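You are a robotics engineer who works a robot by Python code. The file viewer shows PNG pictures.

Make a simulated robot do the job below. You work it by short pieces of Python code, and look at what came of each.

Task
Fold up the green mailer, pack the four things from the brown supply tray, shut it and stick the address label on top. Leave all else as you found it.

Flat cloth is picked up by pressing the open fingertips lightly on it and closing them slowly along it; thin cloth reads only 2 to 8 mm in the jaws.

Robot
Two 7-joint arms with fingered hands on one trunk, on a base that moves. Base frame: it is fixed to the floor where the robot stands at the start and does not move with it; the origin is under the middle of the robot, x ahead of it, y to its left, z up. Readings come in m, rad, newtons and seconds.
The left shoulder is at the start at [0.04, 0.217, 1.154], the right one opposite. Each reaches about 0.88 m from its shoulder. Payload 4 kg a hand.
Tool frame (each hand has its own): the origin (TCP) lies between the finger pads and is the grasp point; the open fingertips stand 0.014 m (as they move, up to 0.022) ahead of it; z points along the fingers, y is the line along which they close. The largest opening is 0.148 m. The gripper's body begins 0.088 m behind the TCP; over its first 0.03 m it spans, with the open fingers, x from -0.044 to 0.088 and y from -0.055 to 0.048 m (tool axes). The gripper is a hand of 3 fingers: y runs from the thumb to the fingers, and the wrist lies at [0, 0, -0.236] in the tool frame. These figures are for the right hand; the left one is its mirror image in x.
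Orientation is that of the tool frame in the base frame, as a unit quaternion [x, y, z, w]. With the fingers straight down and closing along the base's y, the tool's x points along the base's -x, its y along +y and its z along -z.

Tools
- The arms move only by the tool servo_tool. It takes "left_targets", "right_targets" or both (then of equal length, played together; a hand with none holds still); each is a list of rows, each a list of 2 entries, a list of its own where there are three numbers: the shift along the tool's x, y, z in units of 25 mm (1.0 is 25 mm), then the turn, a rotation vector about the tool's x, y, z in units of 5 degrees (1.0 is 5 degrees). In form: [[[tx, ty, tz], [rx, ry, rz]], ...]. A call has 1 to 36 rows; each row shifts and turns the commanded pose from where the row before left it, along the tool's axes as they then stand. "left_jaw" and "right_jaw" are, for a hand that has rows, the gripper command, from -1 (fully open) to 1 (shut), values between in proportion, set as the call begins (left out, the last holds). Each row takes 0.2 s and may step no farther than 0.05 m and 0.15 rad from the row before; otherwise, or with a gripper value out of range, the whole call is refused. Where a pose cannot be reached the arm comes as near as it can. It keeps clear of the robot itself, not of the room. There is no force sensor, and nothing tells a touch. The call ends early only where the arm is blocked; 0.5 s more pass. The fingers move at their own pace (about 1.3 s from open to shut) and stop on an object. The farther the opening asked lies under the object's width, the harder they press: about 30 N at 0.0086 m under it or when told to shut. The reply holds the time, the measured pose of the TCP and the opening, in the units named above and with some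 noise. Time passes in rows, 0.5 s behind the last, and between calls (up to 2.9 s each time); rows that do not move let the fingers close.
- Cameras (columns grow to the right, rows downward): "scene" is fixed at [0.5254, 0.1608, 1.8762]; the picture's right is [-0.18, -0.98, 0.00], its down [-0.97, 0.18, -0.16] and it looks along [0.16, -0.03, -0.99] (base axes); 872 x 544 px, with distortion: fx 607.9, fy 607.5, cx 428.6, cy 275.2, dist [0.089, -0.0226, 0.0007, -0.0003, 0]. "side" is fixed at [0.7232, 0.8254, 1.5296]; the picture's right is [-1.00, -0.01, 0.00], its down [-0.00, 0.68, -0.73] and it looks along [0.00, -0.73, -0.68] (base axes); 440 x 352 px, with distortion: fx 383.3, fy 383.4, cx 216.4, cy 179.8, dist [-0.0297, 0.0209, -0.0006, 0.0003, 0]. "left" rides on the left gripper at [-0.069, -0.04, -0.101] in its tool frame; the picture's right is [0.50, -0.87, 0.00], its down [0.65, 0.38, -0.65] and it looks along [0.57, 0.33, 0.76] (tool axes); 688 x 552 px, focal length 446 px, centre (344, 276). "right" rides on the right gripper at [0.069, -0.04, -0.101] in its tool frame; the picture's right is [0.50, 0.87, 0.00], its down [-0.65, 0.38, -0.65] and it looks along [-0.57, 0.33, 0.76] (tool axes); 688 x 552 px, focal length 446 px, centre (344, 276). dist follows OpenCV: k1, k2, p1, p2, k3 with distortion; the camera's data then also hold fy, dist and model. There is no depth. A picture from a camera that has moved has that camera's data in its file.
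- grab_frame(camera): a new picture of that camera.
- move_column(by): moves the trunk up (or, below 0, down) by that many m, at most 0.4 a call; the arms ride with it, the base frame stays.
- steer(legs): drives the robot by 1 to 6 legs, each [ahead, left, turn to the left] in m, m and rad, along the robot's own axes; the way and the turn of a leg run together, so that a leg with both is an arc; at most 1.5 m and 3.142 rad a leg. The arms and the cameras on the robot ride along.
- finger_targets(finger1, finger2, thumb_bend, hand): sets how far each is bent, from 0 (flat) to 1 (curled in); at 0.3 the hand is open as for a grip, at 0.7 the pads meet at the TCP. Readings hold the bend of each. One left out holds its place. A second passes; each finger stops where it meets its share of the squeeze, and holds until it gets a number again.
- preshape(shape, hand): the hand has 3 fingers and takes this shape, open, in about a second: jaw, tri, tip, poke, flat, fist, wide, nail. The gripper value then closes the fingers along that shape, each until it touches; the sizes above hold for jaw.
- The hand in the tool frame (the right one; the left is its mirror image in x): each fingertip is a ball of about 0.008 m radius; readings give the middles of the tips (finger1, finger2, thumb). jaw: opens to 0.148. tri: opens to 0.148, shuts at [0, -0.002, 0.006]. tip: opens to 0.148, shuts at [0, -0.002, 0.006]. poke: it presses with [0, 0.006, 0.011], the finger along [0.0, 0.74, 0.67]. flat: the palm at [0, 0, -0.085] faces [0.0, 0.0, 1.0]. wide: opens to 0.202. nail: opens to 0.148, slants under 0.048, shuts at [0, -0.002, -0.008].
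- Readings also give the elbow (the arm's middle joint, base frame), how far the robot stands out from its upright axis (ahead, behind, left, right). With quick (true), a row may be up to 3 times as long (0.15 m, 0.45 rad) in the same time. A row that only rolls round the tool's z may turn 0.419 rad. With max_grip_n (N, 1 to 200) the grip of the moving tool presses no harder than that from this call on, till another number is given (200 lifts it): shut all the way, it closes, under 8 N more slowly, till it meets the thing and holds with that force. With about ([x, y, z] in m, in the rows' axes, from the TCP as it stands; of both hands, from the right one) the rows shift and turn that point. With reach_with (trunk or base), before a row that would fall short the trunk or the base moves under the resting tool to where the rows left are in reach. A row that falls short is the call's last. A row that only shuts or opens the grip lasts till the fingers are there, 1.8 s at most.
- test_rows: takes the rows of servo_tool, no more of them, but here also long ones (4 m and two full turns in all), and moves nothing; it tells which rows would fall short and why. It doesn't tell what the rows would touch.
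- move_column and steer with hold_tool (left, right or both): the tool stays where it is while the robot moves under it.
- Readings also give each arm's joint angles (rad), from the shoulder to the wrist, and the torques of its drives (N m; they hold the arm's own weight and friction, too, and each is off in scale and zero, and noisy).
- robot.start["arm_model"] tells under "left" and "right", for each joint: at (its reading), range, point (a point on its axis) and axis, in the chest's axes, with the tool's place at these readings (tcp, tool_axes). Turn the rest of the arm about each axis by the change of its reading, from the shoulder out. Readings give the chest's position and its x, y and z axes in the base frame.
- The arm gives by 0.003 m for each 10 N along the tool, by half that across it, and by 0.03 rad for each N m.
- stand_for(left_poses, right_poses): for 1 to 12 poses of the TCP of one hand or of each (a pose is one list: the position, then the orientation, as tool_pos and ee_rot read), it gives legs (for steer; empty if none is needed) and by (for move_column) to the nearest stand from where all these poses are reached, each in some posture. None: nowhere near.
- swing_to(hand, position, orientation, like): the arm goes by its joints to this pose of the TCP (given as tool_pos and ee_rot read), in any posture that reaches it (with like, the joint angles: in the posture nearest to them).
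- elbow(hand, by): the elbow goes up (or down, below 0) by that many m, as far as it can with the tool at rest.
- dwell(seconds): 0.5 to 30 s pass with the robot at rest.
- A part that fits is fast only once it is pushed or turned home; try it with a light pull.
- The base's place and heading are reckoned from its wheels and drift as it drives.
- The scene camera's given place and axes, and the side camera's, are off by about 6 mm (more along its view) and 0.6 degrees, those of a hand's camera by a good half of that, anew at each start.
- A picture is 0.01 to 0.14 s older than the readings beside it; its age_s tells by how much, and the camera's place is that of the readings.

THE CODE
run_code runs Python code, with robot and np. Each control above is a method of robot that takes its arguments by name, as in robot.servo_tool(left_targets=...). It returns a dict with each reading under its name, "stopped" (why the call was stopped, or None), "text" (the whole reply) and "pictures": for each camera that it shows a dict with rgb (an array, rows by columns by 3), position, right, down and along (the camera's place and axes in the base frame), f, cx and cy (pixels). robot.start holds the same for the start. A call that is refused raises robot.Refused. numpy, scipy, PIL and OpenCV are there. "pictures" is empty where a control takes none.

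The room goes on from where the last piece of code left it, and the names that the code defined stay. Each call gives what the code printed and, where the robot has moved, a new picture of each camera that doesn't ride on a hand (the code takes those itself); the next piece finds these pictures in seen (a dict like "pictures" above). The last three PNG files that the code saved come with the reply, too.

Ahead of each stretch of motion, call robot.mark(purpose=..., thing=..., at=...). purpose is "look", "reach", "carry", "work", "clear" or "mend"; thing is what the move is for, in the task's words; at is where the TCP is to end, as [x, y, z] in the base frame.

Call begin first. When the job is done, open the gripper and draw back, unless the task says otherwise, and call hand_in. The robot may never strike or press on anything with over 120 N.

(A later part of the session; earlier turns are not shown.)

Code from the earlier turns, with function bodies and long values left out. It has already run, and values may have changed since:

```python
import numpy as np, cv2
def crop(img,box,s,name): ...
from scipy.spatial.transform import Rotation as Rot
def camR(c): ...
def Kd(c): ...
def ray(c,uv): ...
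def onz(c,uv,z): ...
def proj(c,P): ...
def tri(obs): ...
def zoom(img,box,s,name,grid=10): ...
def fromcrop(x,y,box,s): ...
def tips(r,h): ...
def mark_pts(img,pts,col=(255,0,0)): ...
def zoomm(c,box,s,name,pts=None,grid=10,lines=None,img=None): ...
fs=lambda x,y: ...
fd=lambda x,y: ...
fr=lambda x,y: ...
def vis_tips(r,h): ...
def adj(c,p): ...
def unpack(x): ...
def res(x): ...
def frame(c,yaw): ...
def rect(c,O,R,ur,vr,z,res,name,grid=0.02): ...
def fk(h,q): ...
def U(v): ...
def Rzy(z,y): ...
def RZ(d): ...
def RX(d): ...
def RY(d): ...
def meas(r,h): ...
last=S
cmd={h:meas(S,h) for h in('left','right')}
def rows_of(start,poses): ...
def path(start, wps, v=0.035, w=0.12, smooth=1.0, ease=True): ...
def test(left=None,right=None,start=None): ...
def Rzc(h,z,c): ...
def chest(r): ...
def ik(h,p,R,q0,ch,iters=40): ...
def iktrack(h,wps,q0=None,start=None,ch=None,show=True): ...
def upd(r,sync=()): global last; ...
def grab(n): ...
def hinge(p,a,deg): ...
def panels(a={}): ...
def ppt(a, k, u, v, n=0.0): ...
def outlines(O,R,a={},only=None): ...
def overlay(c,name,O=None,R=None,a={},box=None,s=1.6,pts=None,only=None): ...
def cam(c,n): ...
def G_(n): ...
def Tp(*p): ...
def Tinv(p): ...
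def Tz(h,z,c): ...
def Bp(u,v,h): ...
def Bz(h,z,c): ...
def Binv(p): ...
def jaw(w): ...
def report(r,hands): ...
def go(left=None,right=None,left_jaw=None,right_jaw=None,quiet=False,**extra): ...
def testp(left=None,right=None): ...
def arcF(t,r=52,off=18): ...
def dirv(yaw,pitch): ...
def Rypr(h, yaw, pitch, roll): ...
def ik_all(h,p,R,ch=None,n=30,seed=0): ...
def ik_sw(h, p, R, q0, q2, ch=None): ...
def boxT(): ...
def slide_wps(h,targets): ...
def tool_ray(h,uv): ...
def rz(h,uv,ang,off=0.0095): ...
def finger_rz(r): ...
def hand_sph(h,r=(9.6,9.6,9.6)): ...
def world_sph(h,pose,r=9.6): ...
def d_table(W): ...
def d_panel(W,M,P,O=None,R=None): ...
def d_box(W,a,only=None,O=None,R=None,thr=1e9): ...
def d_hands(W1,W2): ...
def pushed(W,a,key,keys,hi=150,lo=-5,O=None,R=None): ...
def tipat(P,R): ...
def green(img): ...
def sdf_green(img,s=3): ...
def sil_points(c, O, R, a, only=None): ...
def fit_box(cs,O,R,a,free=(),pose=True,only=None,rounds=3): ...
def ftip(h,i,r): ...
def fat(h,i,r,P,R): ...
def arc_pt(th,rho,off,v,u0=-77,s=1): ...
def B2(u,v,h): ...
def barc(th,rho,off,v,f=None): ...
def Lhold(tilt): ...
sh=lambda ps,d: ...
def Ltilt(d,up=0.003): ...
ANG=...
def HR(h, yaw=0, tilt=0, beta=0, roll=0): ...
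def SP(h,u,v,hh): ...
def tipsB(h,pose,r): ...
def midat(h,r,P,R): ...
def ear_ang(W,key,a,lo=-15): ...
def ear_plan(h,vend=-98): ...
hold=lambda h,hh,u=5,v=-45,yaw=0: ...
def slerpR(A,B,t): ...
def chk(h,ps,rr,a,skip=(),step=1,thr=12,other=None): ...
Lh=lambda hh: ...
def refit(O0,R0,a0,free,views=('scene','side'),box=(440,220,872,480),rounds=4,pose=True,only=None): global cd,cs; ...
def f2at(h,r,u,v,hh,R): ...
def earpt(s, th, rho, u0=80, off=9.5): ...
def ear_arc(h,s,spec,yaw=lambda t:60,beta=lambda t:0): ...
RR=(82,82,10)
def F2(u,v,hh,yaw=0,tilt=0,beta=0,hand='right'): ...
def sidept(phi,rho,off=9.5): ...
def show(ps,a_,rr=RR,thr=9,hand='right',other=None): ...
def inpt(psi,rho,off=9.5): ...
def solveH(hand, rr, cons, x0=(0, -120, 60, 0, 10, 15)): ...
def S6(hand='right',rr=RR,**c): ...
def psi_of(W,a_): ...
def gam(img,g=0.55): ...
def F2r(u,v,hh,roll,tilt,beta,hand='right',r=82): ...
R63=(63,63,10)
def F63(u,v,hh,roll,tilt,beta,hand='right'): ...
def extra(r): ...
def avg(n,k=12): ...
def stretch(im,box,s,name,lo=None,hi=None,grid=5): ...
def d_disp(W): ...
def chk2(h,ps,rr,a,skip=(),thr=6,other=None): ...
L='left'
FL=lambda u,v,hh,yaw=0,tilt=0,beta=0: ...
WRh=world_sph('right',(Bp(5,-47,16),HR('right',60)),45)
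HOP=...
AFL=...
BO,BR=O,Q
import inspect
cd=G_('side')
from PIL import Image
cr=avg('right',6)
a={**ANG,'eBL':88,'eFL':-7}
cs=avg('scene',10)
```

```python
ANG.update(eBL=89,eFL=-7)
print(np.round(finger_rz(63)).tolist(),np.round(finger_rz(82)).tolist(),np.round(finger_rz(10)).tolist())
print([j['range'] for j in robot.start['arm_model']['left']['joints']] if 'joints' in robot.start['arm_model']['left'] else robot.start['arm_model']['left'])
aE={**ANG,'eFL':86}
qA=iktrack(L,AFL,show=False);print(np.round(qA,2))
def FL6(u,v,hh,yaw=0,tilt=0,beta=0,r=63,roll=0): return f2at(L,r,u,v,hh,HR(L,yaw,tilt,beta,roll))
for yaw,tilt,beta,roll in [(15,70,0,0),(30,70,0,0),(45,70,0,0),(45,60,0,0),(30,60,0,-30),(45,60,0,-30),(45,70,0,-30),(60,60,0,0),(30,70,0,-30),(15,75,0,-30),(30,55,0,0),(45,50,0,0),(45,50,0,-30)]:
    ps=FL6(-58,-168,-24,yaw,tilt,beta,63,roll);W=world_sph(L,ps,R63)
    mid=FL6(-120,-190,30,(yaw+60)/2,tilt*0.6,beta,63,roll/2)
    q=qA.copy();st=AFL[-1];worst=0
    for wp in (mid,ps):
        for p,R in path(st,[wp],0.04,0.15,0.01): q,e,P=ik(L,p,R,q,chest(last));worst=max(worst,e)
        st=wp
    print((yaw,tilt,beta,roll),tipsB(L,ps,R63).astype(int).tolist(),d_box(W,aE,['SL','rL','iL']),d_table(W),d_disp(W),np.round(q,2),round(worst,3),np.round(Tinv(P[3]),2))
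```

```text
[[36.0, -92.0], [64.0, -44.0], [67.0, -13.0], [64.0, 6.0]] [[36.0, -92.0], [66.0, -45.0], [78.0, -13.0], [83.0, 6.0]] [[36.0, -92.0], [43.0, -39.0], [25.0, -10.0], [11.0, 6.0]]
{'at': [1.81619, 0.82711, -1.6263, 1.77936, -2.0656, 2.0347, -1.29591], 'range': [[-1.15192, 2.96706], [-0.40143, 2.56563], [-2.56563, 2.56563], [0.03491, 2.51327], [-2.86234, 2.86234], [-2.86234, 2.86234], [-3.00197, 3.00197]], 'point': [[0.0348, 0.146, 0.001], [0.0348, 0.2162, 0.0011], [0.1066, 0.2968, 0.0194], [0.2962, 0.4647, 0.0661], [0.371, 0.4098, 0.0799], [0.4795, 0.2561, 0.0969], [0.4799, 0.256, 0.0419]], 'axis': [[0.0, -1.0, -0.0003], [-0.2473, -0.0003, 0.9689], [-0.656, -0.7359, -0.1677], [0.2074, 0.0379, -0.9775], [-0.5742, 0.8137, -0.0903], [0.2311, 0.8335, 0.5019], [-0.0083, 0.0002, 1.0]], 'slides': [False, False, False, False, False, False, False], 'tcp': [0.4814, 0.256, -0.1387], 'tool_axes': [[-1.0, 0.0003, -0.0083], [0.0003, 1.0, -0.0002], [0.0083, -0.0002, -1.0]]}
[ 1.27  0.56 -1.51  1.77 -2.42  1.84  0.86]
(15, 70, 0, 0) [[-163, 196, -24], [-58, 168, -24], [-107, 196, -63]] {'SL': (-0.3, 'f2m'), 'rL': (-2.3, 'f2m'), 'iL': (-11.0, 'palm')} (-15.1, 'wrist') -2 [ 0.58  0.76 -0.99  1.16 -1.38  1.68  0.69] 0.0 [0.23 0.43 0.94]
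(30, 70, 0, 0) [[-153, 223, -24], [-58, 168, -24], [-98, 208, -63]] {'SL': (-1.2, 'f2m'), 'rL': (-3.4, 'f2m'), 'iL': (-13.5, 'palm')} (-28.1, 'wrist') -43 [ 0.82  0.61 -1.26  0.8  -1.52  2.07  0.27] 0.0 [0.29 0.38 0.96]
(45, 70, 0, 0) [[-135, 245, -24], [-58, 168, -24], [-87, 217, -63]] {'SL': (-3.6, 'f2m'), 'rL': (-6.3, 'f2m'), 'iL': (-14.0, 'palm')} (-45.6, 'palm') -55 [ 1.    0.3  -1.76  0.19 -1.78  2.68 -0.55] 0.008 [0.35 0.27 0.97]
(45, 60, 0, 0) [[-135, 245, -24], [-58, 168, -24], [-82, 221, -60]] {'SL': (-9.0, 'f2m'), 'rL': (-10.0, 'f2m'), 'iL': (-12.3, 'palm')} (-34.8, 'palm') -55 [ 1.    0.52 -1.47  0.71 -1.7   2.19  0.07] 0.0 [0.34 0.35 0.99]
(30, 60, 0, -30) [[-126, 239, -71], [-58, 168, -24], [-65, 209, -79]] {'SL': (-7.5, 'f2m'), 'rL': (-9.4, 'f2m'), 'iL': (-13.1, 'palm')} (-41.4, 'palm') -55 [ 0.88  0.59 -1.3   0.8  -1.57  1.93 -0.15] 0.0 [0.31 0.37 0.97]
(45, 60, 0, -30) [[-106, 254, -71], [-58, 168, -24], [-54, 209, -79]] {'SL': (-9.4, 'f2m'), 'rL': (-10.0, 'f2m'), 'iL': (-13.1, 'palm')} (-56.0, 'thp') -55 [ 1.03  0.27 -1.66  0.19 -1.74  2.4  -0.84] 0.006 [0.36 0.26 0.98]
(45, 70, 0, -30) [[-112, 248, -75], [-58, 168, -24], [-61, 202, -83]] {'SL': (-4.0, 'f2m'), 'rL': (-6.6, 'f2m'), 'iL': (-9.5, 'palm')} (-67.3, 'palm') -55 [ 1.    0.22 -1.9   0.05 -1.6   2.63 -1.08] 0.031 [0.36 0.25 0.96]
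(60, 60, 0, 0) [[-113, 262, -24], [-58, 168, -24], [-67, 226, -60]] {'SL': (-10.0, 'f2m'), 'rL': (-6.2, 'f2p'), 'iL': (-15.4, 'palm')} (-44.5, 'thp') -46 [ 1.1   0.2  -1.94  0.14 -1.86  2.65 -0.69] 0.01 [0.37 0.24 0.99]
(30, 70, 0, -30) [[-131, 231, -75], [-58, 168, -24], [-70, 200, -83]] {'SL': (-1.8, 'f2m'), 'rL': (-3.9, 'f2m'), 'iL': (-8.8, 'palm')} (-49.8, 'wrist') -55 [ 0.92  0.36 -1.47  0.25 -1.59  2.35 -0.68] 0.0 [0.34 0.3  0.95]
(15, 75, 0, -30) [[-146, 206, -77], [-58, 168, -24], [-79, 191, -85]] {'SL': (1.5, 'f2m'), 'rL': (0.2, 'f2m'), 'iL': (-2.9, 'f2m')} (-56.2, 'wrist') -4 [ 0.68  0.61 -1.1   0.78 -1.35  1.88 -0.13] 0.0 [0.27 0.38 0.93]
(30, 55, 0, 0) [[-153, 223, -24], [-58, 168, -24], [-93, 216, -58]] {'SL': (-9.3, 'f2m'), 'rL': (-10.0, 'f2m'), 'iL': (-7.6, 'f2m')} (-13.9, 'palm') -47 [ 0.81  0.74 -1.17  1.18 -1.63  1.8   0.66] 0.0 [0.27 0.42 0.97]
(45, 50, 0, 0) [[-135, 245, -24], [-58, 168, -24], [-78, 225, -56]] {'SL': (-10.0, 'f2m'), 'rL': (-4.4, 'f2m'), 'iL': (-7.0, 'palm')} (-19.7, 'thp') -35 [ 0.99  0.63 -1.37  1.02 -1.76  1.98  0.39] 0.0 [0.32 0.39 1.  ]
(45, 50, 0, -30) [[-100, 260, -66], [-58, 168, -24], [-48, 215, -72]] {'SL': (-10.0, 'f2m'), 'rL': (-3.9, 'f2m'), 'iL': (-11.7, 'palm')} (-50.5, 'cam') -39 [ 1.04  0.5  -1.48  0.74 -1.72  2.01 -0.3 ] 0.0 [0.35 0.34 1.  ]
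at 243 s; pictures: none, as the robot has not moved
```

```python
res_=[]
chs=chest(last)
Rd=HR(L,0,0,0);Ra=AFL[-1][1]
ang=lambda A,B:np.degrees(Rot.from_matrix(A.T@B).magnitude())
for rr_ in (63,82):
 for yaw in (-60,-45,-30,-15,0):
  for tilt in (50,60,70,80):
   for roll in (-105,-90,-75,-60,-45,-30,-15,0):
    # lowest height of the tip at which nothing touches the panel
    for hh in np.arange(-12,-45,-2.):
        ps=FL6(-60,-165,hh,yaw,tilt,0,rr_,roll);W=world_sph(L,ps,(rr_,rr_,10));d=d_box(W,aE,['SL','rL','iL','F','eFL','floor'])
        k=min(d,key=lambda k:d[k][0])
        if d[k][0]>1: break
    else: continue
    if d_table(W)[0]<15 or d_disp(W)<25: continue
    res_.append((ang(Ra,ps[1])+ang(ps[1],Rd),rr_,yaw,tilt,roll,hh,k,d[k][1],d_table(W),d_disp(W),ps))
res_.sort(key=lambda x:x[0]-x[5]*2)
for x in res_[:22]:
    ps=x[-1];mid=(Bp(-140,220,30),slerpR(Ra,ps[1],0.6));q=qA.copy();st=AFL[-1];worst=0
    for wp in (mid,ps):
        for p,R in path(st,[wp],0.04,0.15,0.01): q,e,P=ik(L,p,R,q,chs);worst=max(worst,e)
        st=wp
    print(round(x[0]),x[1:-1],np.round(q,2),round(worst,3))
```

```text
125 (82, -60, 50, -90, np.float64(-28.0), 'SL', 'f2m', (27.9, 'f2d'), 127) [-0.18  0.67 -0.34  2.06 -2.84  0.86  1.37] 0.004
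129 (82, -60, 50, -75, np.float64(-26.0), 'SL', 'f2m', (27.7, 'f2d'), 155) [-0.27  0.46 -0.16  2.09 -2.83  1.01  1.32] 0.002
125 (82, -60, 50, -105, np.float64(-30.0), 'SL', 'f2m', (23.3, 'thd'), 101) [-0.1   0.75 -0.41  2.04 -2.82  0.82  1.2 ] 0.007
141 (82, -60, 60, -90, np.float64(-22.0), 'SL', 'f2m', (28.0, 'f2d'), 127) [-0.18  0.73 -0.46  1.96 -2.86  0.46  1.62] 0.0
141 (82, -45, 60, -75, np.float64(-22.0), 'SL', 'f2m', (28.0, 'f2d'), 133) [ 0.17  0.97 -0.95  1.83 -2.45  0.13  1.81] 0.0
141 (82, -30, 60, -60, np.float64(-22.0), 'SL', 'f2m', (28.0, 'f2d'), 119) [ 0.18  0.93 -0.82  1.7  -1.32  0.48  0.63] 0.0
125 (82, -45, 50, -75, np.float64(-30.0), 'SL', 'f2m', (27.9, 'f2d'), 128) [ 0.22  1.   -0.96  1.94 -2.59  0.44  1.85] 0.0
125 (82, -30, 50, -60, np.float64(-30.0), 'iL', 'f2m', (27.9, 'f2d'), 107) [ 0.31  1.   -0.97  1.81 -1.81  0.5   1.19] 0.0
129 (82, -45, 50, -60, np.float64(-28.0), 'SL', 'f2m', (27.7, 'f2d'), 145) [ 0.11  0.96 -0.85  1.99 -2.65  0.51  2.08] 0.0
125 (82, -45, 50, -90, np.float64(-32.0), 'SL', 'f2m', (21.4, 'thd'), 104) [ 0.35  1.03 -1.08  1.89 -2.53  0.38  1.62] 0.0
125 (82, -30, 50, -75, np.float64(-32.0), 'iL', 'f2m', (18.2, 'thm'), 88) [ 0.4   1.   -1.05  1.74 -1.67  0.49  0.84] 0.0
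141 (82, -45, 60, -90, np.float64(-24.0), 'SL', 'f2m', (15.5, 'thd'), 106) [ 0.3   1.01 -1.08  1.8  -2.47  0.07  1.66] 0.0
141 (82, -60, 60, -105, np.float64(-24.0), 'SL', 'f2m', (16.5, 'thd'), 102) [-0.17  0.7  -0.37  1.95 -2.68  0.51  1.15] 0.003
145 (82, -60, 60, -75, np.float64(-22.0), 'SL', 'f2m', (27.8, 'f2d'), 156) [-0.23  0.66 -0.42  1.98 -2.86  0.49  1.79] 0.0
145 (82, -45, 60, -60, np.float64(-22.0), 'SL', 'f2m', (27.8, 'f2d'), 153) [ 0.05  0.92 -0.83  1.88 -2.46  0.21  1.97] 0.0
129 (82, -30, 50, -45, np.float64(-30.0), 'SL', 'f2m', (27.7, 'f2d'), 124) [ 0.21  0.99 -0.89  1.88 -1.96  0.53  1.56] 0.0
139 (82, -60, 50, -60, np.float64(-26.0), 'SL', 'f2m', (27.6, 'f2d'), 174) [-0.31  0.24 -0.01  2.12 -2.86  1.16  1.31] 0.01
141 (82, -15, 60, -45, np.float64(-26.0), 'iL', 'f2m', (28.0, 'f2d'), 82) [ 0.27  0.88 -0.82  1.55 -1.31  0.87  0.55] 0.0
145 (82, -30, 60, -45, np.float64(-24.0), 'SL', 'f2m', (27.8, 'f2d'), 136) [ 0.11  0.92 -0.79  1.76 -1.43  0.46  1.  ] 0.0
158 (82, -30, 70, -60, np.float64(-18.0), 'SL', 'f2d', (28.0, 'f2d'), 124) [ 0.07  0.79 -0.63  1.55 -1.08  0.66  0.18] 0.0
158 (82, -15, 70, -45, np.float64(-18.0), 'SL', 'f2m', (28.0, 'f2d'), 99) [ 0.23  0.8  -0.75  1.41 -1.12  1.    0.25] 0.0
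158 (82, -60, 70, -90, np.float64(-18.0), 'SL', 'f2d', (22.2, 'thd'), 128) [-0.18  0.7  -0.49  1.83 -2.86  0.12  1.74] 0.0
at 243 s; pictures: none, as the robot has not moved
```

```python
for x in [x for x in res_ if x[1]==63][:8]: print(round(x[0]),x[1:-1])
def G6(u,v,hh,yaw,tilt,roll,r=63): return FL6(u,v,hh,yaw,tilt,0,r,roll)
REL=[FL(-36,-100,26,72),FL(-22,-126,34,66),FL(-40,-160,40,58)]
for p in AFL[-1:]+REL: print(tipsB(L,p,R63).astype(int).tolist())
APP=[G6(-105,-172,28,-8,32,-52),G6(-118,-170,-8,-16,64,-50),G6(-100,-170,-21,-18,76,-48),G6(-60,-170,-21,-18,76,-48)]
for p in APP: show(p,aE,R63,thr=12,hand=L,other=WRh)
LF=[(0,-60,-18,76,-48,53),(15,-59,-17,70,-45,54),(30,-48,-14,60,-38,56),(45,-14,-10,48,-28,57),(58,20,-6,36,-17,57),(72,45,-2,24,-7,58),(84,54,0,14,0,60)]
LIFT=[G6(u,*sidept(p,rho),y,t,ro) for p,u,y,t,ro,rho in LF]
for (p,*_),ps in zip(LF,LIFT):
    W=world_sph(L,ps,R63);a_={**aE,'SL':p}
    print(p,tipsB(L,ps,R63).astype(int).tolist(),d_box(W,a_,thr=6),d_table(W),d_disp(W),pushed(W,a_,'SL',['SL','rL','iL'],hi=110))
q=iktrack(L,APP+LIFT,q0=qA,start=AFL[-1])
```

```text
125 (63, -60, 50, -105, np.float64(-38.0), 'SL', 'f2m', (22.8, 'thd'), 109)
141 (63, -60, 60, -105, np.float64(-30.0), 'SL', 'f2m', (17.6, 'thd'), 109)
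125 (63, -60, 50, -90, np.float64(-38.0), 'SL', 'f2m', (27.9, 'f2d'), 129)
141 (63, -60, 60, -90, np.float64(-32.0), 'SL', 'f2m', (28.0, 'f2d'), 130)
129 (63, -60, 50, -75, np.float64(-38.0), 'SL', 'f2m', (27.7, 'f2d'), 153)
141 (63, -45, 60, -90, np.float64(-34.0), 'SL', 'f2m', (16.6, 'thd'), 111)
141 (63, -45, 60, -75, np.float64(-34.0), 'SL', 'f2m', (28.0, 'f2d'), 133)
145 (63, -60, 60, -75, np.float64(-32.0), 'SL', 'f2m', (27.8, 'f2d'), 153)
[[-67, 199, 26], [-41, 93, 26], [-14, 156, 26]]
[[-66, 222, 26], [-32, 119, 26], [-9, 183, 26]]
[[-64, 245, 34], [-20, 145, 34], [-4, 212, 34]]
[[-98, 272, 40], [-41, 179, 40], [-34, 247, 40]]
[[-182, 235, -18], [-105, 172, 28], [-114, 229, -8]] {} 63.7 172
[[-196, 186, -83], [-118, 170, -8], [-129, 198, -70]] {} 85.6 184
[[-176, 166, -100], [-100, 170, -21], [-110, 184, -87]] {} 67.9 176
[[-136, 166, -100], [-60, 170, -21], [-70, 184, -87]] {'SL': (-1.0, 'f2m'), 'rL': (-2.1, 'f2m'), 'iL': (-5.0, 'f2m')} 28.0 158
0 [[-136, 168, -89], [-60, 172, -11], [-70, 186, -77]] {'SL': (-10.0, 'f2d'), 'rL': (-10.0, 'f2m'), 'iL': (-10.0, 'f2m')} (27.9, 'f2d') 103 (9.0, 'iL', 'f2m')
15 [[-141, 176, -69], [-59, 174, 3], [-75, 193, -60]] {'SL': (-7.4, 'f2d'), 'rL': (-7.5, 'f2m'), 'iL': (-8.1, 'f2m')} (27.5, 'f2d') 84 (21.0, 'SL', 'f2d')
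30 [[-140, 184, -40], [-48, 172, 18], [-73, 200, -39]] {'SL': (-5.3, 'f2d'), 'rL': (-5.5, 'f2d'), 'iL': (-5.2, 'f2m')} (23.9, 'f2d') 59 (35.0, 'SL', 'f2d')
45 [[-115, 183, -6], [-14, 166, 32], [-49, 202, -14]] {'SL': (-3.7, 'f2d'), 'rL': (-4.0, 'f2d'), 'iL': (-3.4, 'f2m')} (10.3, 'thm') 39 (48.0, 'rL', 'f2d')
58 [[-86, 172, 23], [20, 157, 42], [-25, 198, 9]] {'SL': (-3.0, 'f2d'), 'rL': (-3.2, 'f2d'), 'iL': (-2.4, 'f2m')} (1.5, 'thd') 57 (61.0, 'SL', 'f2d')
72 [[-64, 154, 46], [45, 146, 51], [-6, 188, 31]] {'SL': (-2.4, 'f2d'), 'rL': (-2.1, 'f2d'), 'iL': (-1.6, 'f2d')} (23.6, 'thd') 86 (75.0, 'SL', 'f2d')
84 [[-55, 135, 57], [54, 135, 57], [-1, 175, 47]] {'eFL': (5.1, 'f1d'), 'SL': (-2.4, 'f1d'), 'rL': (-1.4, 'f1d'), 'iL': (-1.1, 'f1d')} (39.6, 'thd') 111 (87.0, 'SL', 'f1d')
left [ 0.63  1.09 -1.01  2.06 -2.05  1.21  1.22] err 0.000 elbow [0.31 0.44 1.02] wrist [0.45 0.2  0.98]
left [ 0.1   0.97 -0.73  1.74 -1.21  0.77  0.46] err 0.000 elbow [0.23 0.44 0.94] wrist [0.41 0.27 0.82]
left [ 0.06  0.79 -0.63  1.49 -1.03  0.98  0.11] err 0.000 elbow [0.21 0.4  0.9 ] wrist [0.42 0.27 0.76]
left [ 0.18  0.74 -0.66  1.37 -1.06  1.04  0.11] err 0.000 elbow [0.24 0.38 0.89] wrist [0.45 0.26 0.76]
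left [ 0.18  0.77 -0.66  1.41 -1.06  1.03  0.15] err 0.000 elbow [0.24 0.39 0.9 ] wrist [0.45 0.26 0.77]
left [ 0.22  0.87 -0.72  1.55 -1.12  0.91  0.4 ] err 0.000 elbow [0.25 0.41 0.92] wrist [0.46 0.26 0.81]
left [ 0.39  0.98 -0.89  1.7  -1.31  0.85  0.85] err 0.000 elbow [0.28 0.43 0.96] wrist [0.47 0.25 0.87]
left [ 0.68  0.99 -1.07  1.75 -1.6   0.98  1.32] err 0.000 elbow [0.33 0.41 1.  ] wrist [0.51 0.21 0.94]
left [ 0.93  0.91 -1.2   1.74 -1.84  1.22  1.66] err 0.000 elbow [0.37 0.38 1.02] wrist [0.54 0.16 0.99]
left [ 1.13  0.79 -1.31  1.72 -2.03  1.45  1.89] err 0.000 elbow [0.41 0.34 1.05] wrist [0.55 0.1  1.04]
left [ 1.25  0.69 -1.41  1.72 -2.17  1.63  2.06] err 0.000 elbow [0.44 0.3  1.07] wrist [0.55 0.04 1.07]
at 243 s; pictures: none, as the robot has not moved
```

```python
RT=(63,63,26)
REL=[FL(-34,-102,26,72),FL(-22,-128,33,66),FL(-34,-160,44,56)]
APP=[G6(-104,-166,34,-8,30,-50),G6(-120,-164,-8,-16,62,-46),G6(-102,-162,-28,-18,78,-44),G6(-60,-162,-28,-18,78,-44)]
pa=path(AFL[-1],REL+APP[:-1]+[(*APP[-1],0.016)],0.026,0.11)
chk2(L,pa[2:],RT,aE,thr=8,other=lambda i:WRh);print(len(pa))
LF=[(0,-60,-18,78,-44,48),(15,-60,-17,72,-42,51),(30,-58,-15,62,-38,54),(45,-42,-11,50,-30,56),(57,-10,-7,38,-20,57),(68,26,-3,27,-10,58),(77,48,-1,19,-3,59),(83,54,0,16,0,61)]
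LIFT=[G6(u,*sidept(p,rho,10.5),y,t,ro) for p,u,y,t,ro,rho in LF]
pl=path(APP[-1],LIFT,0.014,0.09);print(len(pl))
for ps in pl:
    W=world_sph(L,ps,RT);pu=pushed(W,aE,'SL',['SL','rL','iL'],hi=110);a_={**aE,'SL':pu[0] if pu else 0}
    print(tipsB(L,ps,RT).astype(int).tolist(),{k:v for k,v in d_box(W,a_,thr=6).items() if k not in('SL','rL','iL')},d_table(W),d_disp(W),pu)
```

```text
5 [-95. 228.  22.] {'iL': (0.7, 'thd')}  
6 [-111.  224.   14.] {'iL': (7.3, 'thd')}  
17 [-90. 174. -86.] {'SL': (5.9, 'f2m'), 'rL': (5.8, 'f2m'), 'iL': (5.8, 'f2m')}  
18 [-82. 174. -86.] {'SL': (5.9, 'f2m'), 'rL': (4.9, 'f2m'), 'iL': (3.6, 'f2m')}  
dispenser 62
21
17
[[-140, 155, -96], [-60, 164, -22], [-64, 180, -99]] {} (28.0, 'f2d') 116 (2.0, 'iL', 'f2m')
[[-140, 160, -83], [-60, 168, -10], [-65, 185, -87]] {} (27.9, 'f2d') 107 (10.0, 'rL', 'f2m')
[[-143, 167, -70], [-60, 170, 0], [-68, 192, -76]] {} (27.9, 'f2d') 93 (19.0, 'SL', 'f2d')
[[-146, 173, -58], [-59, 171, 8], [-71, 198, -66]] {} (28.6, 'f2d') 82 (26.0, 'SL', 'f2d')
[[-148, 178, -47], [-58, 171, 14], [-74, 203, -56]] {} (30.2, 'f2d') 75 (32.0, 'SL', 'f2d')
[[-147, 180, -35], [-54, 170, 20], [-74, 206, -47]] {} (29.7, 'f2d') 68 (37.0, 'SL', 'f2d')
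[[-145, 181, -24], [-48, 168, 26], [-72, 209, -38]] {} (28.9, 'f2d') 62 (42.0, 'SL', 'f2d')
[[-141, 182, -12], [-42, 166, 30], [-69, 211, -29]] {} (29.0, 'f2d') 59 (47.0, 'rL', 'f2d')
[[-133, 180, -2], [-32, 163, 34], [-63, 211, -21]] {} (26.5, 'thm') 59 (51.0, 'rL', 'f2d')
[[-124, 178, 8], [-20, 161, 38], [-55, 212, -12]] {} (19.9, 'thm') 59 (56.0, 'SL', 'f2d')
[[-114, 175, 18], [-9, 159, 41], [-48, 212, -4]] {} (13.5, 'thd') 63 (59.0, 'SL', 'f2d')
[[-103, 170, 26], [4, 155, 44], [-38, 210, 4]] {} (6.8, 'thd') 69 (63.0, 'SL', 'f2d')
[[-91, 165, 34], [16, 152, 47], [-28, 208, 12]] {} (5.6, 'thd') 77 (67.0, 'SL', 'f2d')
[[-80, 159, 42], [29, 149, 49], [-19, 206, 21]] {} (12.7, 'thd') 83 (71.0, 'SL', 'f2d')
[[-68, 151, 48], [40, 145, 52], [-10, 202, 29]] {} (20.9, 'thd') 88 (76.0, 'SL', 'f2d')
[[-59, 142, 54], [50, 140, 56], [-3, 196, 37]] {} (29.6, 'thd') 94 (81.0, 'SL', 'f2d')
[[-55, 137, 58], [54, 137, 58], [-1, 192, 42]] {} (34.4, 'thd') 98 (85.0, 'SL', 'f1d')
at 243 s; pictures: none, as the robot has not moved
```

```python
REL=[FL(-34,-102,26,72),FL(-22,-128,35,66),FL(-30,-160,52,56)]
APP=[G6(-100,-166,54,-6,24,-52),G6(-126,-164,14,-14,52,-48),G6(-122,-163,-18,-17,70,-45),G6(-102,-162,-28,-18,78,-44),G6(-60,-162,-28,-18,78,-44)]
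pa=path(AFL[-1],[(*REL[0],0.018),(*REL[1],0.018)]+REL[2:]+APP[:-1],0.028,0.11)
chk2(L,pa[3:],RT,aE,thr=8,other=lambda i:WRh);print(len(pa))
pe=path(cmd[L],AFL,v=0.013,w=0.06)
chk2(L,pe,82,{**ANG},skip=('eFL',),thr=6,other=lambda i:WRh)
print(len(pe),testp(left=pe+pa))
```

```text
dispenser 64
19
dispenser 34
15 every row is in reach
at 243 s; pictures: scene, side
```

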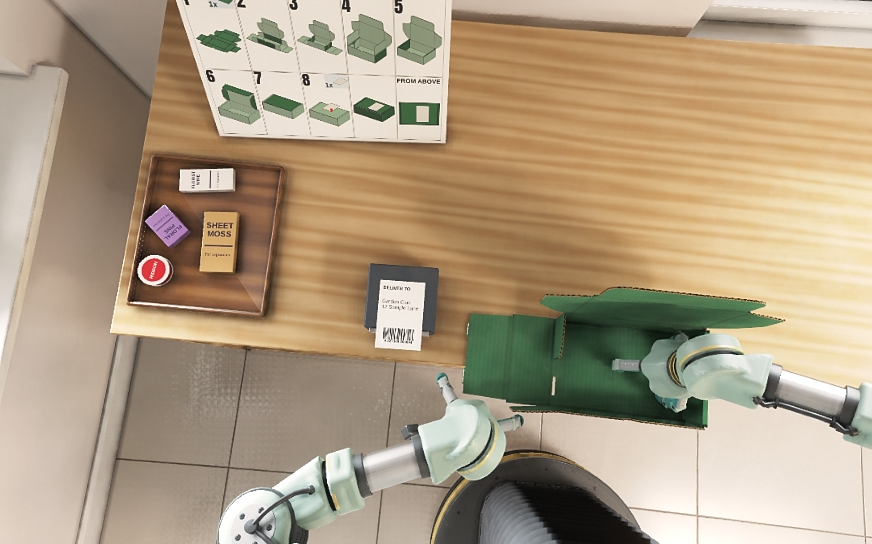

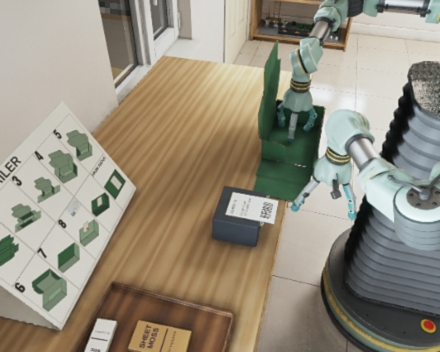

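```python
mk=lambda purpose,thing,p: robot.mark(purpose=purpose,thing=thing,at=[float(x) for x in p])
mk('work','green mailer (front left ear)',pe[-1][0])
r=go(left=pe);print(np.round(Binv(tips(r,L))).tolist(),r['left_bend'],r['time'])
c1=G_('scene');overlay({**c1,'rgb':gam(c1['rgb'],.7)},'b.png',a={**ANG,'eFL':152},box=(490,290,630,430),s=6)
if not r['stopped']:
    upd(robot.dwell(seconds=3.0))
    r=upd(robot.finger_targets(finger1=0.40,finger2=0.40,thumb_bend=0.60,hand='left'));print(r['left_bend'],r['left_fingertips'],r['time'])
    mk('reach','green mailer (left side wall)',pa[-1][0])
    r=go(left=pa);print(np.round(Binv(tips(r,L))).tolist(),r['left_bend'],r['time'])
    O,Q,a=refit(BO,BR,{**ANG,'eFL':85},('F','B','lid'),rounds=4)
    overlay({**cs,'rgb':gam(cs['rgb'],.7)},'a.png',O,Q,a,box=(440,290,630,450),s=6)
```

```text
TEXT ["left joints allow a turn about the tool's z of: [4.189, -2.443]"]
left T [0.492  0.1159 0.8128] lag mm(T) [ 0.2 -0.1 -0.2] deg [0.  0.  0.1] w 0.1476 q [ 1.28  0.57 -1.51  1.8  -2.42  1.85  0.87]
[[-79.0, 212.0, 26.0], [-46.0, 73.0, 26.0], [57.0, 174.0, 26.0]] [0.3, 0.28, 0.3] 246.9
[0.4, 0.31, 0.6] [[-0.0559, 0.0323, 0.0054], [0.0696, 0.0401, 0.0052], [0.0, -0.0279, 0.0081]] 251.4
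TEXT ["left joints allow a turn about the tool's z of: [3.142, -4.189]"]
left T [0.391  0.1382 0.6941] lag mm(T) [-0.5  0.1 -0.9] deg [-0.1  0.2 -0.4] w 0.0653 q [ 0.05  0.77 -0.64  1.47 -0.99  0.99  0.1 ]
[[-184.0, 153.0, -103.0], [-98.0, 162.0, -13.0], [-106.0, 178.0, -107.0]] [0.4, 0.32, 0.6] 255.8
fit: inliers 0.71 pose [ 0.513  -0.0373  0.781 ] -0.94 {'F': 88.1, 'B': 86.9, 'lid': -0.1}
at 256 s; pictures: scene, side, b.png, a.png
```

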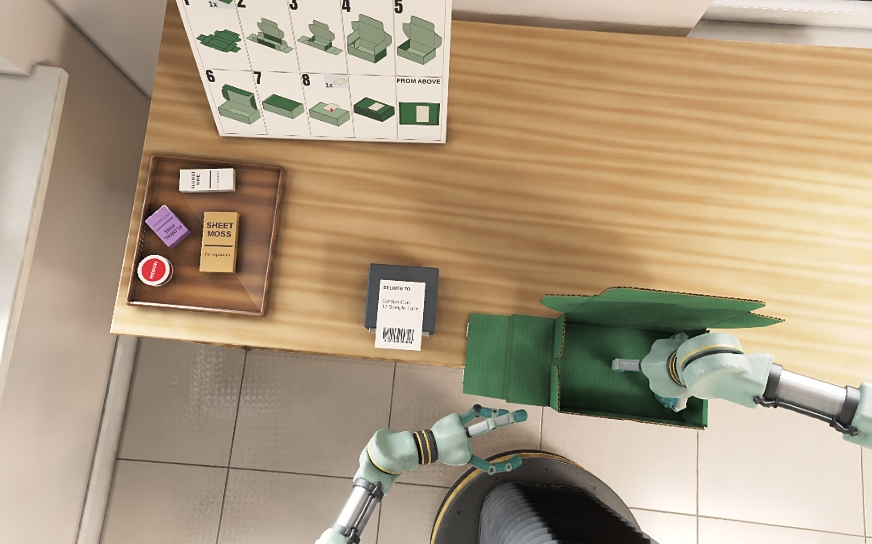

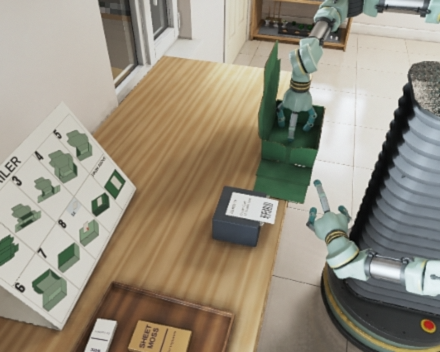

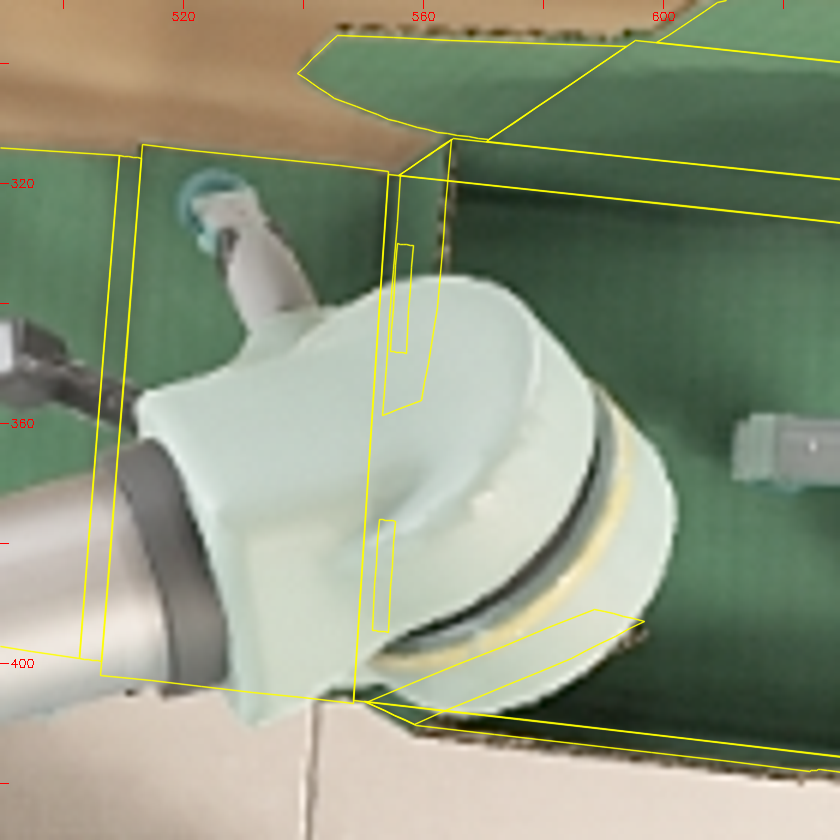

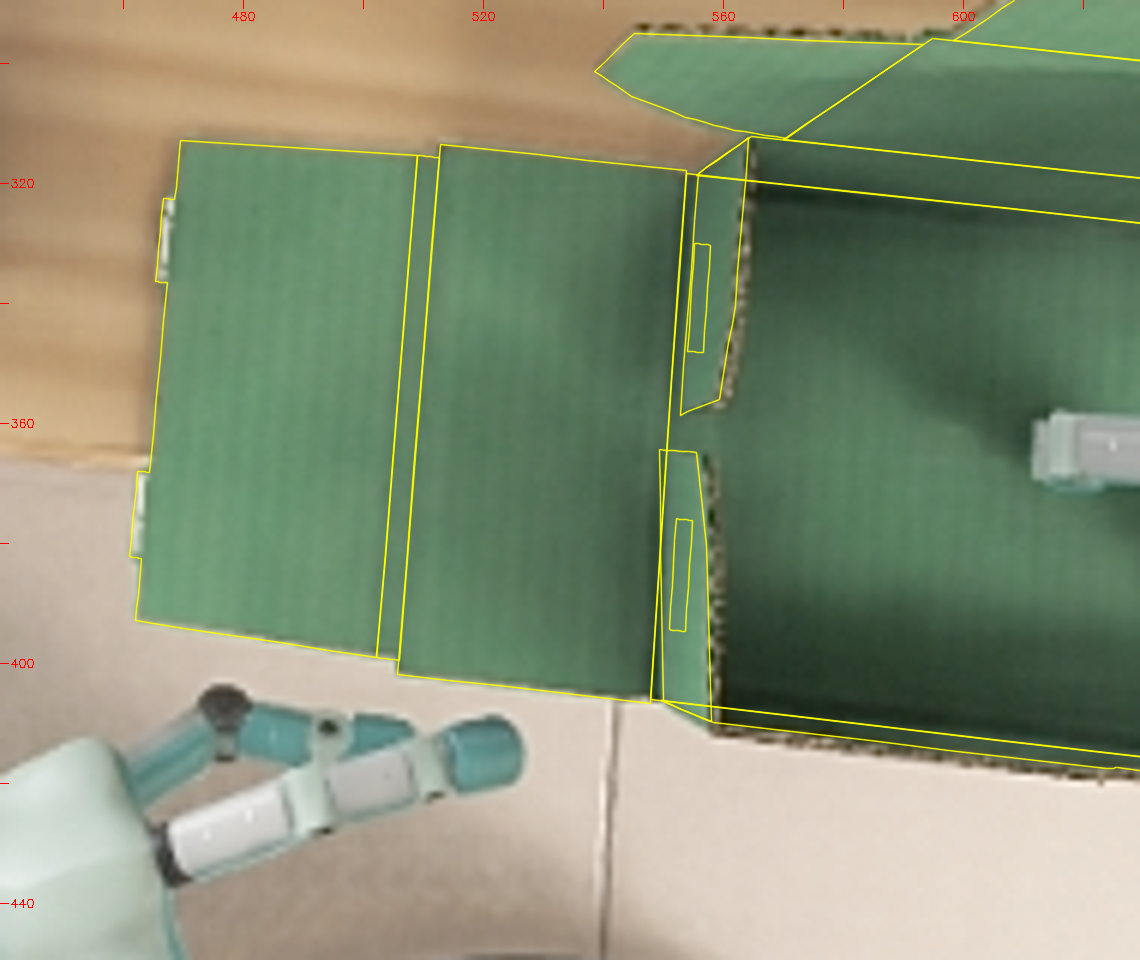

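```python
BO,BR=O,Q;ANG.update(a);ANG.update(eFL=86.5,eBL=89);aE=dict(ANG)
LF=[(0,-60,-18,78,-44,48),(15,-60,-17,72,-42,51),(30,-58,-15,62,-38,54),(45,-46,-11,49,-30,56),(57,-24,-7,37,-20,57),(68,8,-3,26,-10,59),(77,38,-1,19,-3,60),(82,54,0,16,0,62)]
LIFT=[G6(u,*sidept(p,rho,10.5),y,t,ro) for p,u,y,t,ro,rho in LF]
INS=G6(-60,-162,-28,-18,78,-44)
pl=path(cmd[L],[(*INS,0.016)]+LIFT,0.013,0.085);print(len(pl),testp(left=pl))
print(min(d_table(world_sph(L,ps,RT))[0] for ps in pl),min(d_disp(world_sph(L,ps,RT)) for ps in pl))
r=upd(robot.finger_targets(finger2=0.40,hand='left'));print(r['left_bend'],np.round(Binv(tips(r,L))).tolist())
if abs(r['left_bend'][1]-0.4)<0.02:
    mk('work','green mailer (left side wall)',pl[-1][0])
    r=go(left=pl);print(np.round(Binv(tips(r,L))).tolist(),r['left_bend'],r['time'])
    O,Q,a=refit(BO,BR,{**ANG,'SL':84},('F','B','lid'),rounds=4)
    overlay({**cs,'rgb':gam(cs['rgb'],.7)},'a.png',O,Q,a,box=(480,280,740,450),s=4.5)
    cl=G_('left');overlay(cl,'b.png',O,Q,a,s=1.5)
    overlay(cd,'c.png',O,Q,a,box=(220,30,370,240),s=4.5)
```

```text
21 every row is in reach
17.7 64
[0.4, 0.4, 0.6] [[-184.0, 153.0, -103.0], [-102.0, 161.0, -29.0], [-107.0, 177.0, -107.0]]
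TEXT ["left joints allow a turn about the tool's z of: [5.236, -1.396]"]
left T [0.5142 0.1324 0.8377] lag mm(T) [-1.  -0.3  1. ] deg [-0.1 -0.1  0.1] w 0.0629 q [ 1.22  0.72 -1.35  1.75 -2.17  1.63  2.05]
[[-57.0, 141.0, 59.0], [50.0, 138.0, 55.0], [-2.0, 194.0, 44.0]] [0.41, 0.41, 0.6] 262.3
fit: inliers 0.58 pose [ 0.5139 -0.0361  0.781 ] -1.09 {'F': 87.5, 'B': 87.6, 'lid': -0.9}
at 262 s; pictures: scene, side, a.png, b.png, c.png
```

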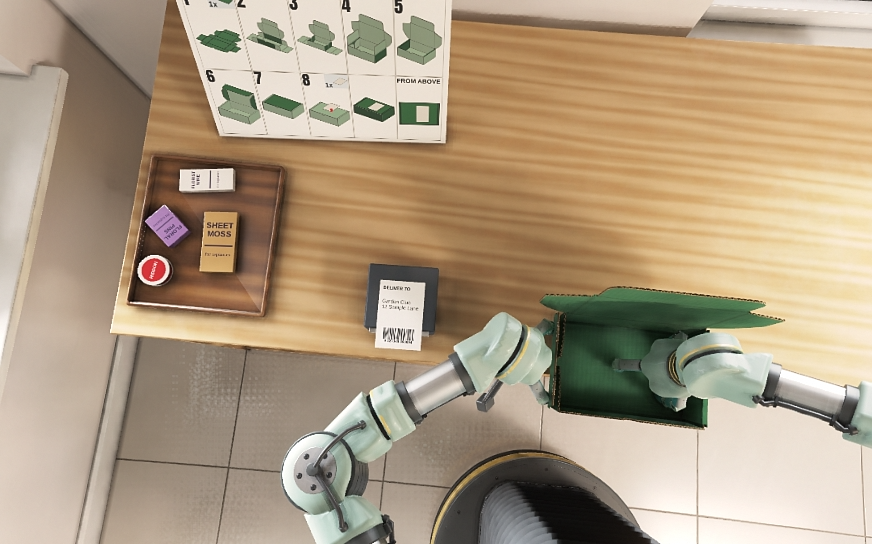

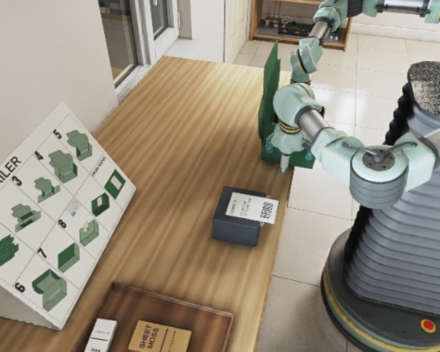

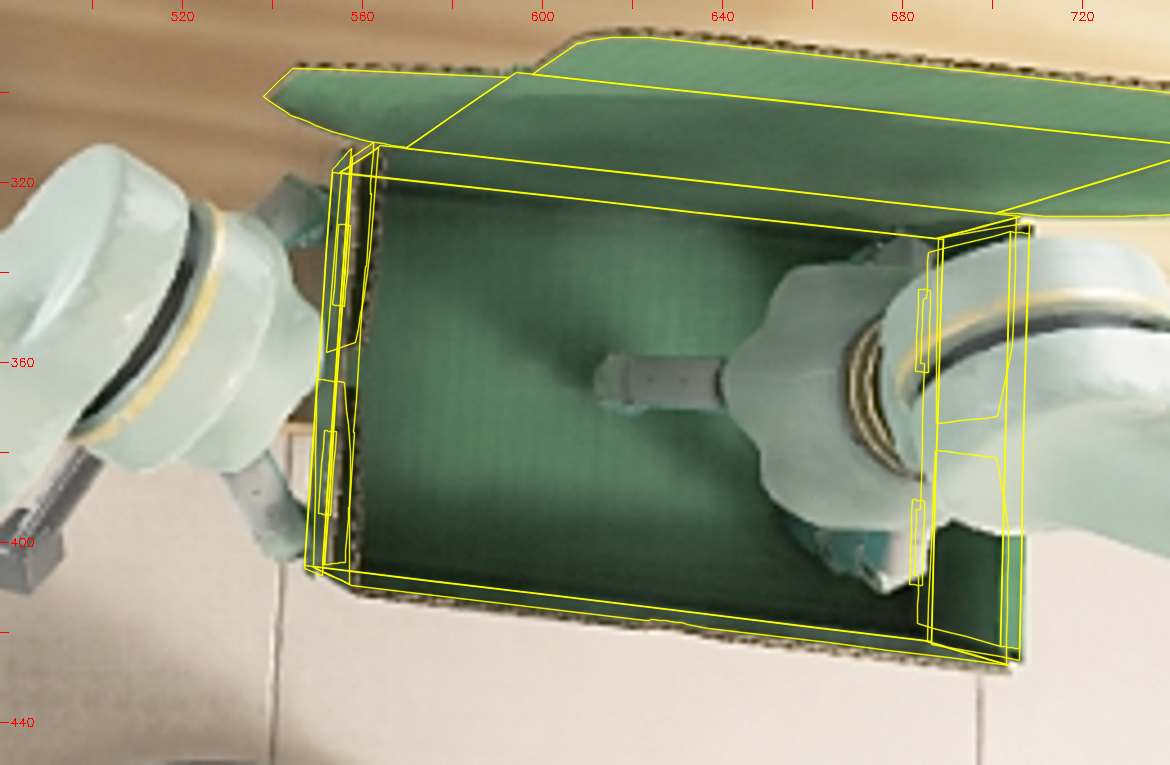

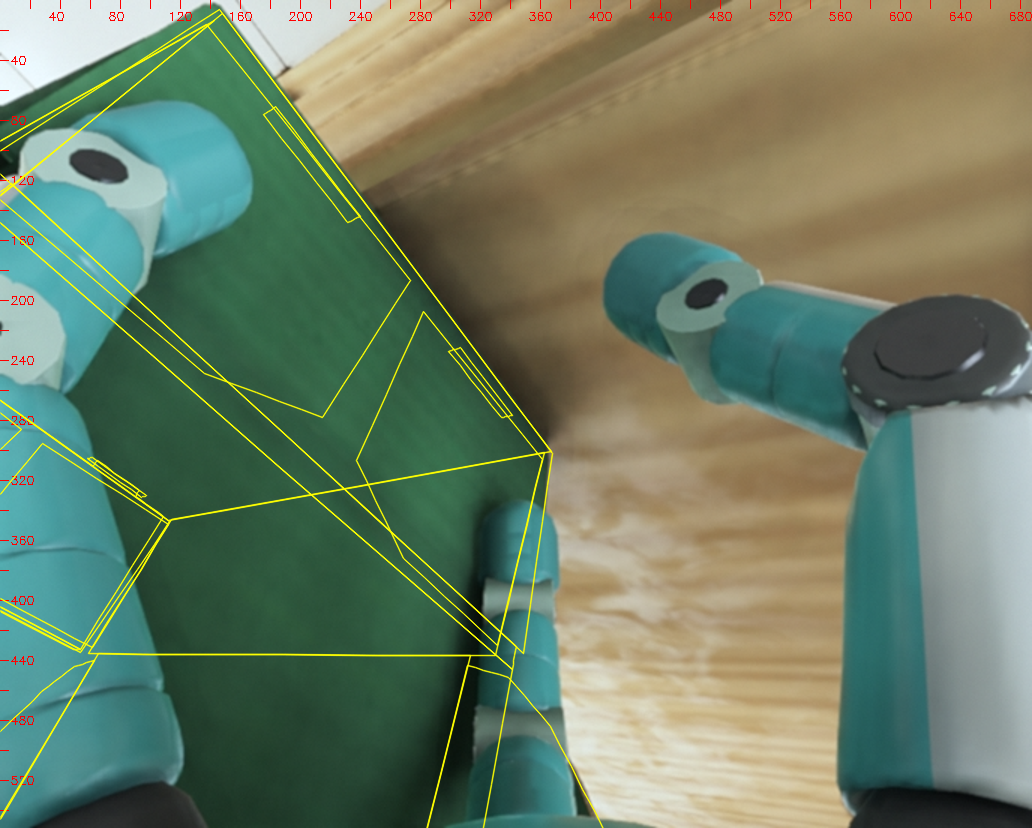

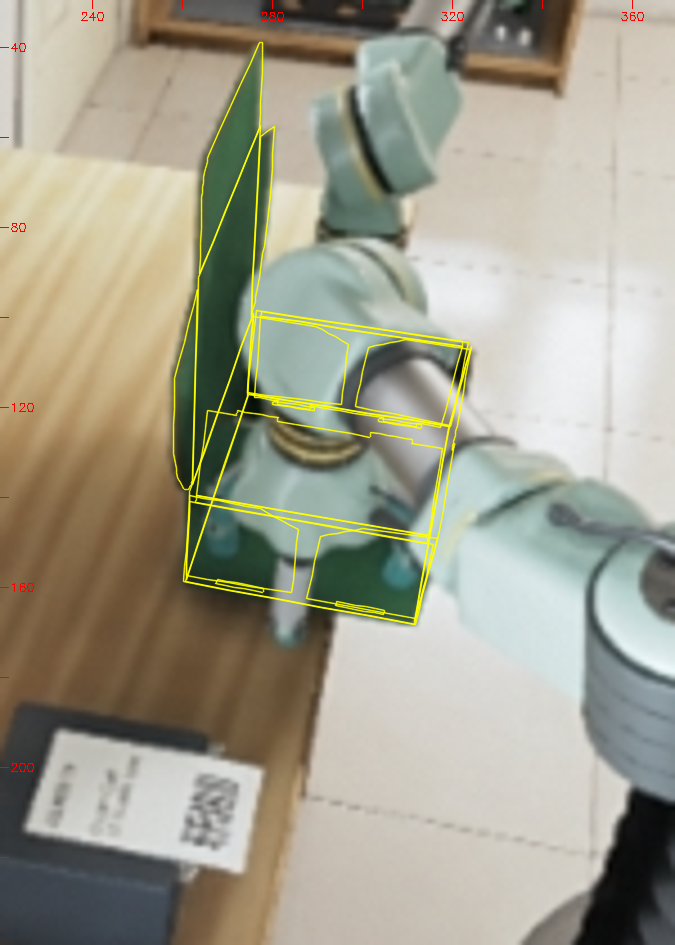

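```python
ANG.update(SL=85)
def I6(v,hh,tilt,u=1.0): return midat(L,63.5,Bp(u,v,hh),HR(L,0,tilt,0))
IW=[I6(136,85,18),I6(133,108,22),I6(123,122,26),I6(100,124,30),I6(83,115,33),I6(79.5,100,31),I6(76,85,24),I6(72.5,65,14),I6(71.5,46,6),I6(71.5,37,2)]
def psiL(W,a_):
    ok=None
    for t in np.arange(180,-1,-2.):
        if d_box(W,{**a_,'rL':t/2,'iL':t/2},['iL'])['iL'][0]<-1.5: return t+2
    return 0
for ps in IW:
    W=world_sph(L,ps,(63.5,63.5,27.5));a_={**ANG,'SL':89};s_=psiL(W,a_);print(s_,end=' ');show(ps,{**a_,'rL':s_/2,'iL':s_/2},(63.5,63.5,27.5),thr=8,hand=L,other=WRh)
p1=path(cmd[L],IW[:6],0.011,0.06);print(len(p1),testp(left=path(cmd[L],IW,0.011,0.06)))
```

```text
0 [[-54, 136, 85], [56, 136, 85], [1, 192, 67]] {'rL': (4.9, 'f2d'), 'iL': (3.6, 'f2d')} 58.9 112
0 [[-54, 133, 108], [56, 133, 108], [1, 188, 86]] {'iL': (0.1, 'f1d')} 78.0 116
12.0 [[-54, 123, 122], [56, 123, 122], [1, 176, 96]] {'iL': (-0.5, 'f2d')} 88.1 113
36.0 [[-54, 100, 124], [56, 100, 124], [1, 151, 94]] {'iL': (-0.9, 'f2d')} 86.4 96
56.0 [[-54, 83, 115], [56, 83, 115], [1, 133, 83]] {'SL': (5.1, 'thd'), 'rL': (4.6, 'thd'), 'iL': (-1.2, 'f1d')} 74.8 79
74.0 [[-54, 80, 100], [56, 80, 100], [1, 130, 69]] {'eFL': (6.8, 'thd'), 'eBL': (7.4, 'thd'), 'SL': (-0.6, 'thd'), 'rL': (0.5, 'thd'), 'iL': (-0.9, 'f1d')} 61.5 71
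94.0 [[-54, 76, 85], [56, 76, 85], [1, 130, 61]] {'eFL': (2.6, 'thd'), 'eBL': (4.3, 'thd'), 'SL': (-0.5, 'thd'), 'rL': (6.0, 'thd'), 'iL': (-1.2, 'f1d')} 53.0 63
120.0 [[-54, 73, 65], [56, 73, 65], [1, 130, 51]] {'eFL': (2.1, 'thd'), 'eBL': (4.0, 'thd'), 'SL': (-0.4, 'thd'), 'iL': (-0.1, 'f1d')} 42.9 56
136.0 [[-54, 72, 46], [56, 72, 46], [1, 130, 40]] {'eFL': (2.2, 'thd'), 'eBL': (4.2, 'thd'), 'SL': (0.4, 'thd'), 'iL': (-1.3, 'f1d')} 32.2 57
144.0 [[-54, 72, 37], [56, 72, 37], [1, 131, 35]] {'eFL': (2.4, 'thd'), 'eBL': (4.4, 'thd'), 'SL': (0.8, 'thd'), 'iL': (0.4, 'f1d')} 27.4 51
12 every row is in reach
at 262 s; pictures: scene, side
```

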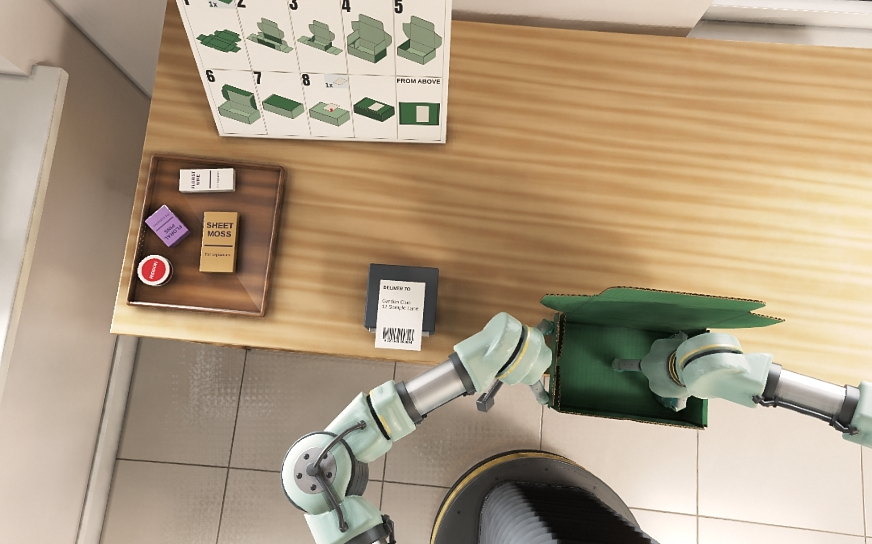

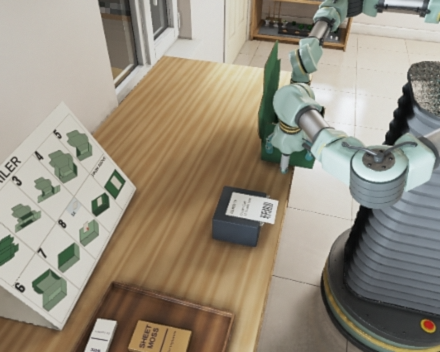

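```python
IW=[I6(136,85,18),I6(133,108,22),I6(123,122,26),I6(101,124,31),I6(86,115,35),I6(82,101,35),I6(77,86,26),I6(72.5,65,14),I6(71.5,46,6),I6(71.5,37,2)]
p1=path(cmd[L],IW[:7],0.010,0.06)
mk('work','green mailer (left inner wall)',p1[-1][0])
r=go(left=p1);print(np.round(Binv(tips(r,L))).tolist(),r['left_bend'],r['time'])
O,Q,a=refit(BO,BR,{**ANG,'SL':89,'rL':46,'iL':46},('F','B','lid'),rounds=4)
overlay({**cs,'rgb':gam(cs['rgb'],.7)},'a.png',O,Q,a,box=(480,280,740,450),s=4.5)
cl=G_('left');overlay(cl,'b.png',O,Q,a,s=1.5,only=['SL','rL','iL','F','B','eFL','eBL'])
cr=G_('right');overlay({**cr,'rgb':gam(cr['rgb'],.7)},'c.png',O,Q,a,box=(120,380,580,552),s=2.8)
```

```text
TEXT ["left joints allow a turn about the tool's z of: [5.236, -1.396]"]
left T [0.5143 0.0697 0.8587] lag mm(T) [-1.4 -1.2  0.2] deg [-0.  -0.2 -0. ] w 0.0649 q [ 1.16  0.66 -1.25  1.75 -2.09  1.55  2.1 ]
[[-55.0, 76.0, 86.0], [53.0, 74.0, 81.0], [-1.0, 128.0, 61.0]] [0.4, 0.41, 0.6] 266.1
fit: inliers 0.53 pose [ 0.5125 -0.036   0.781 ] -1.11 {'F': 88.7, 'B': 86.6, 'lid': 0.2}
at 266 s; pictures: scene, side, a.png, b.png, c.png
```

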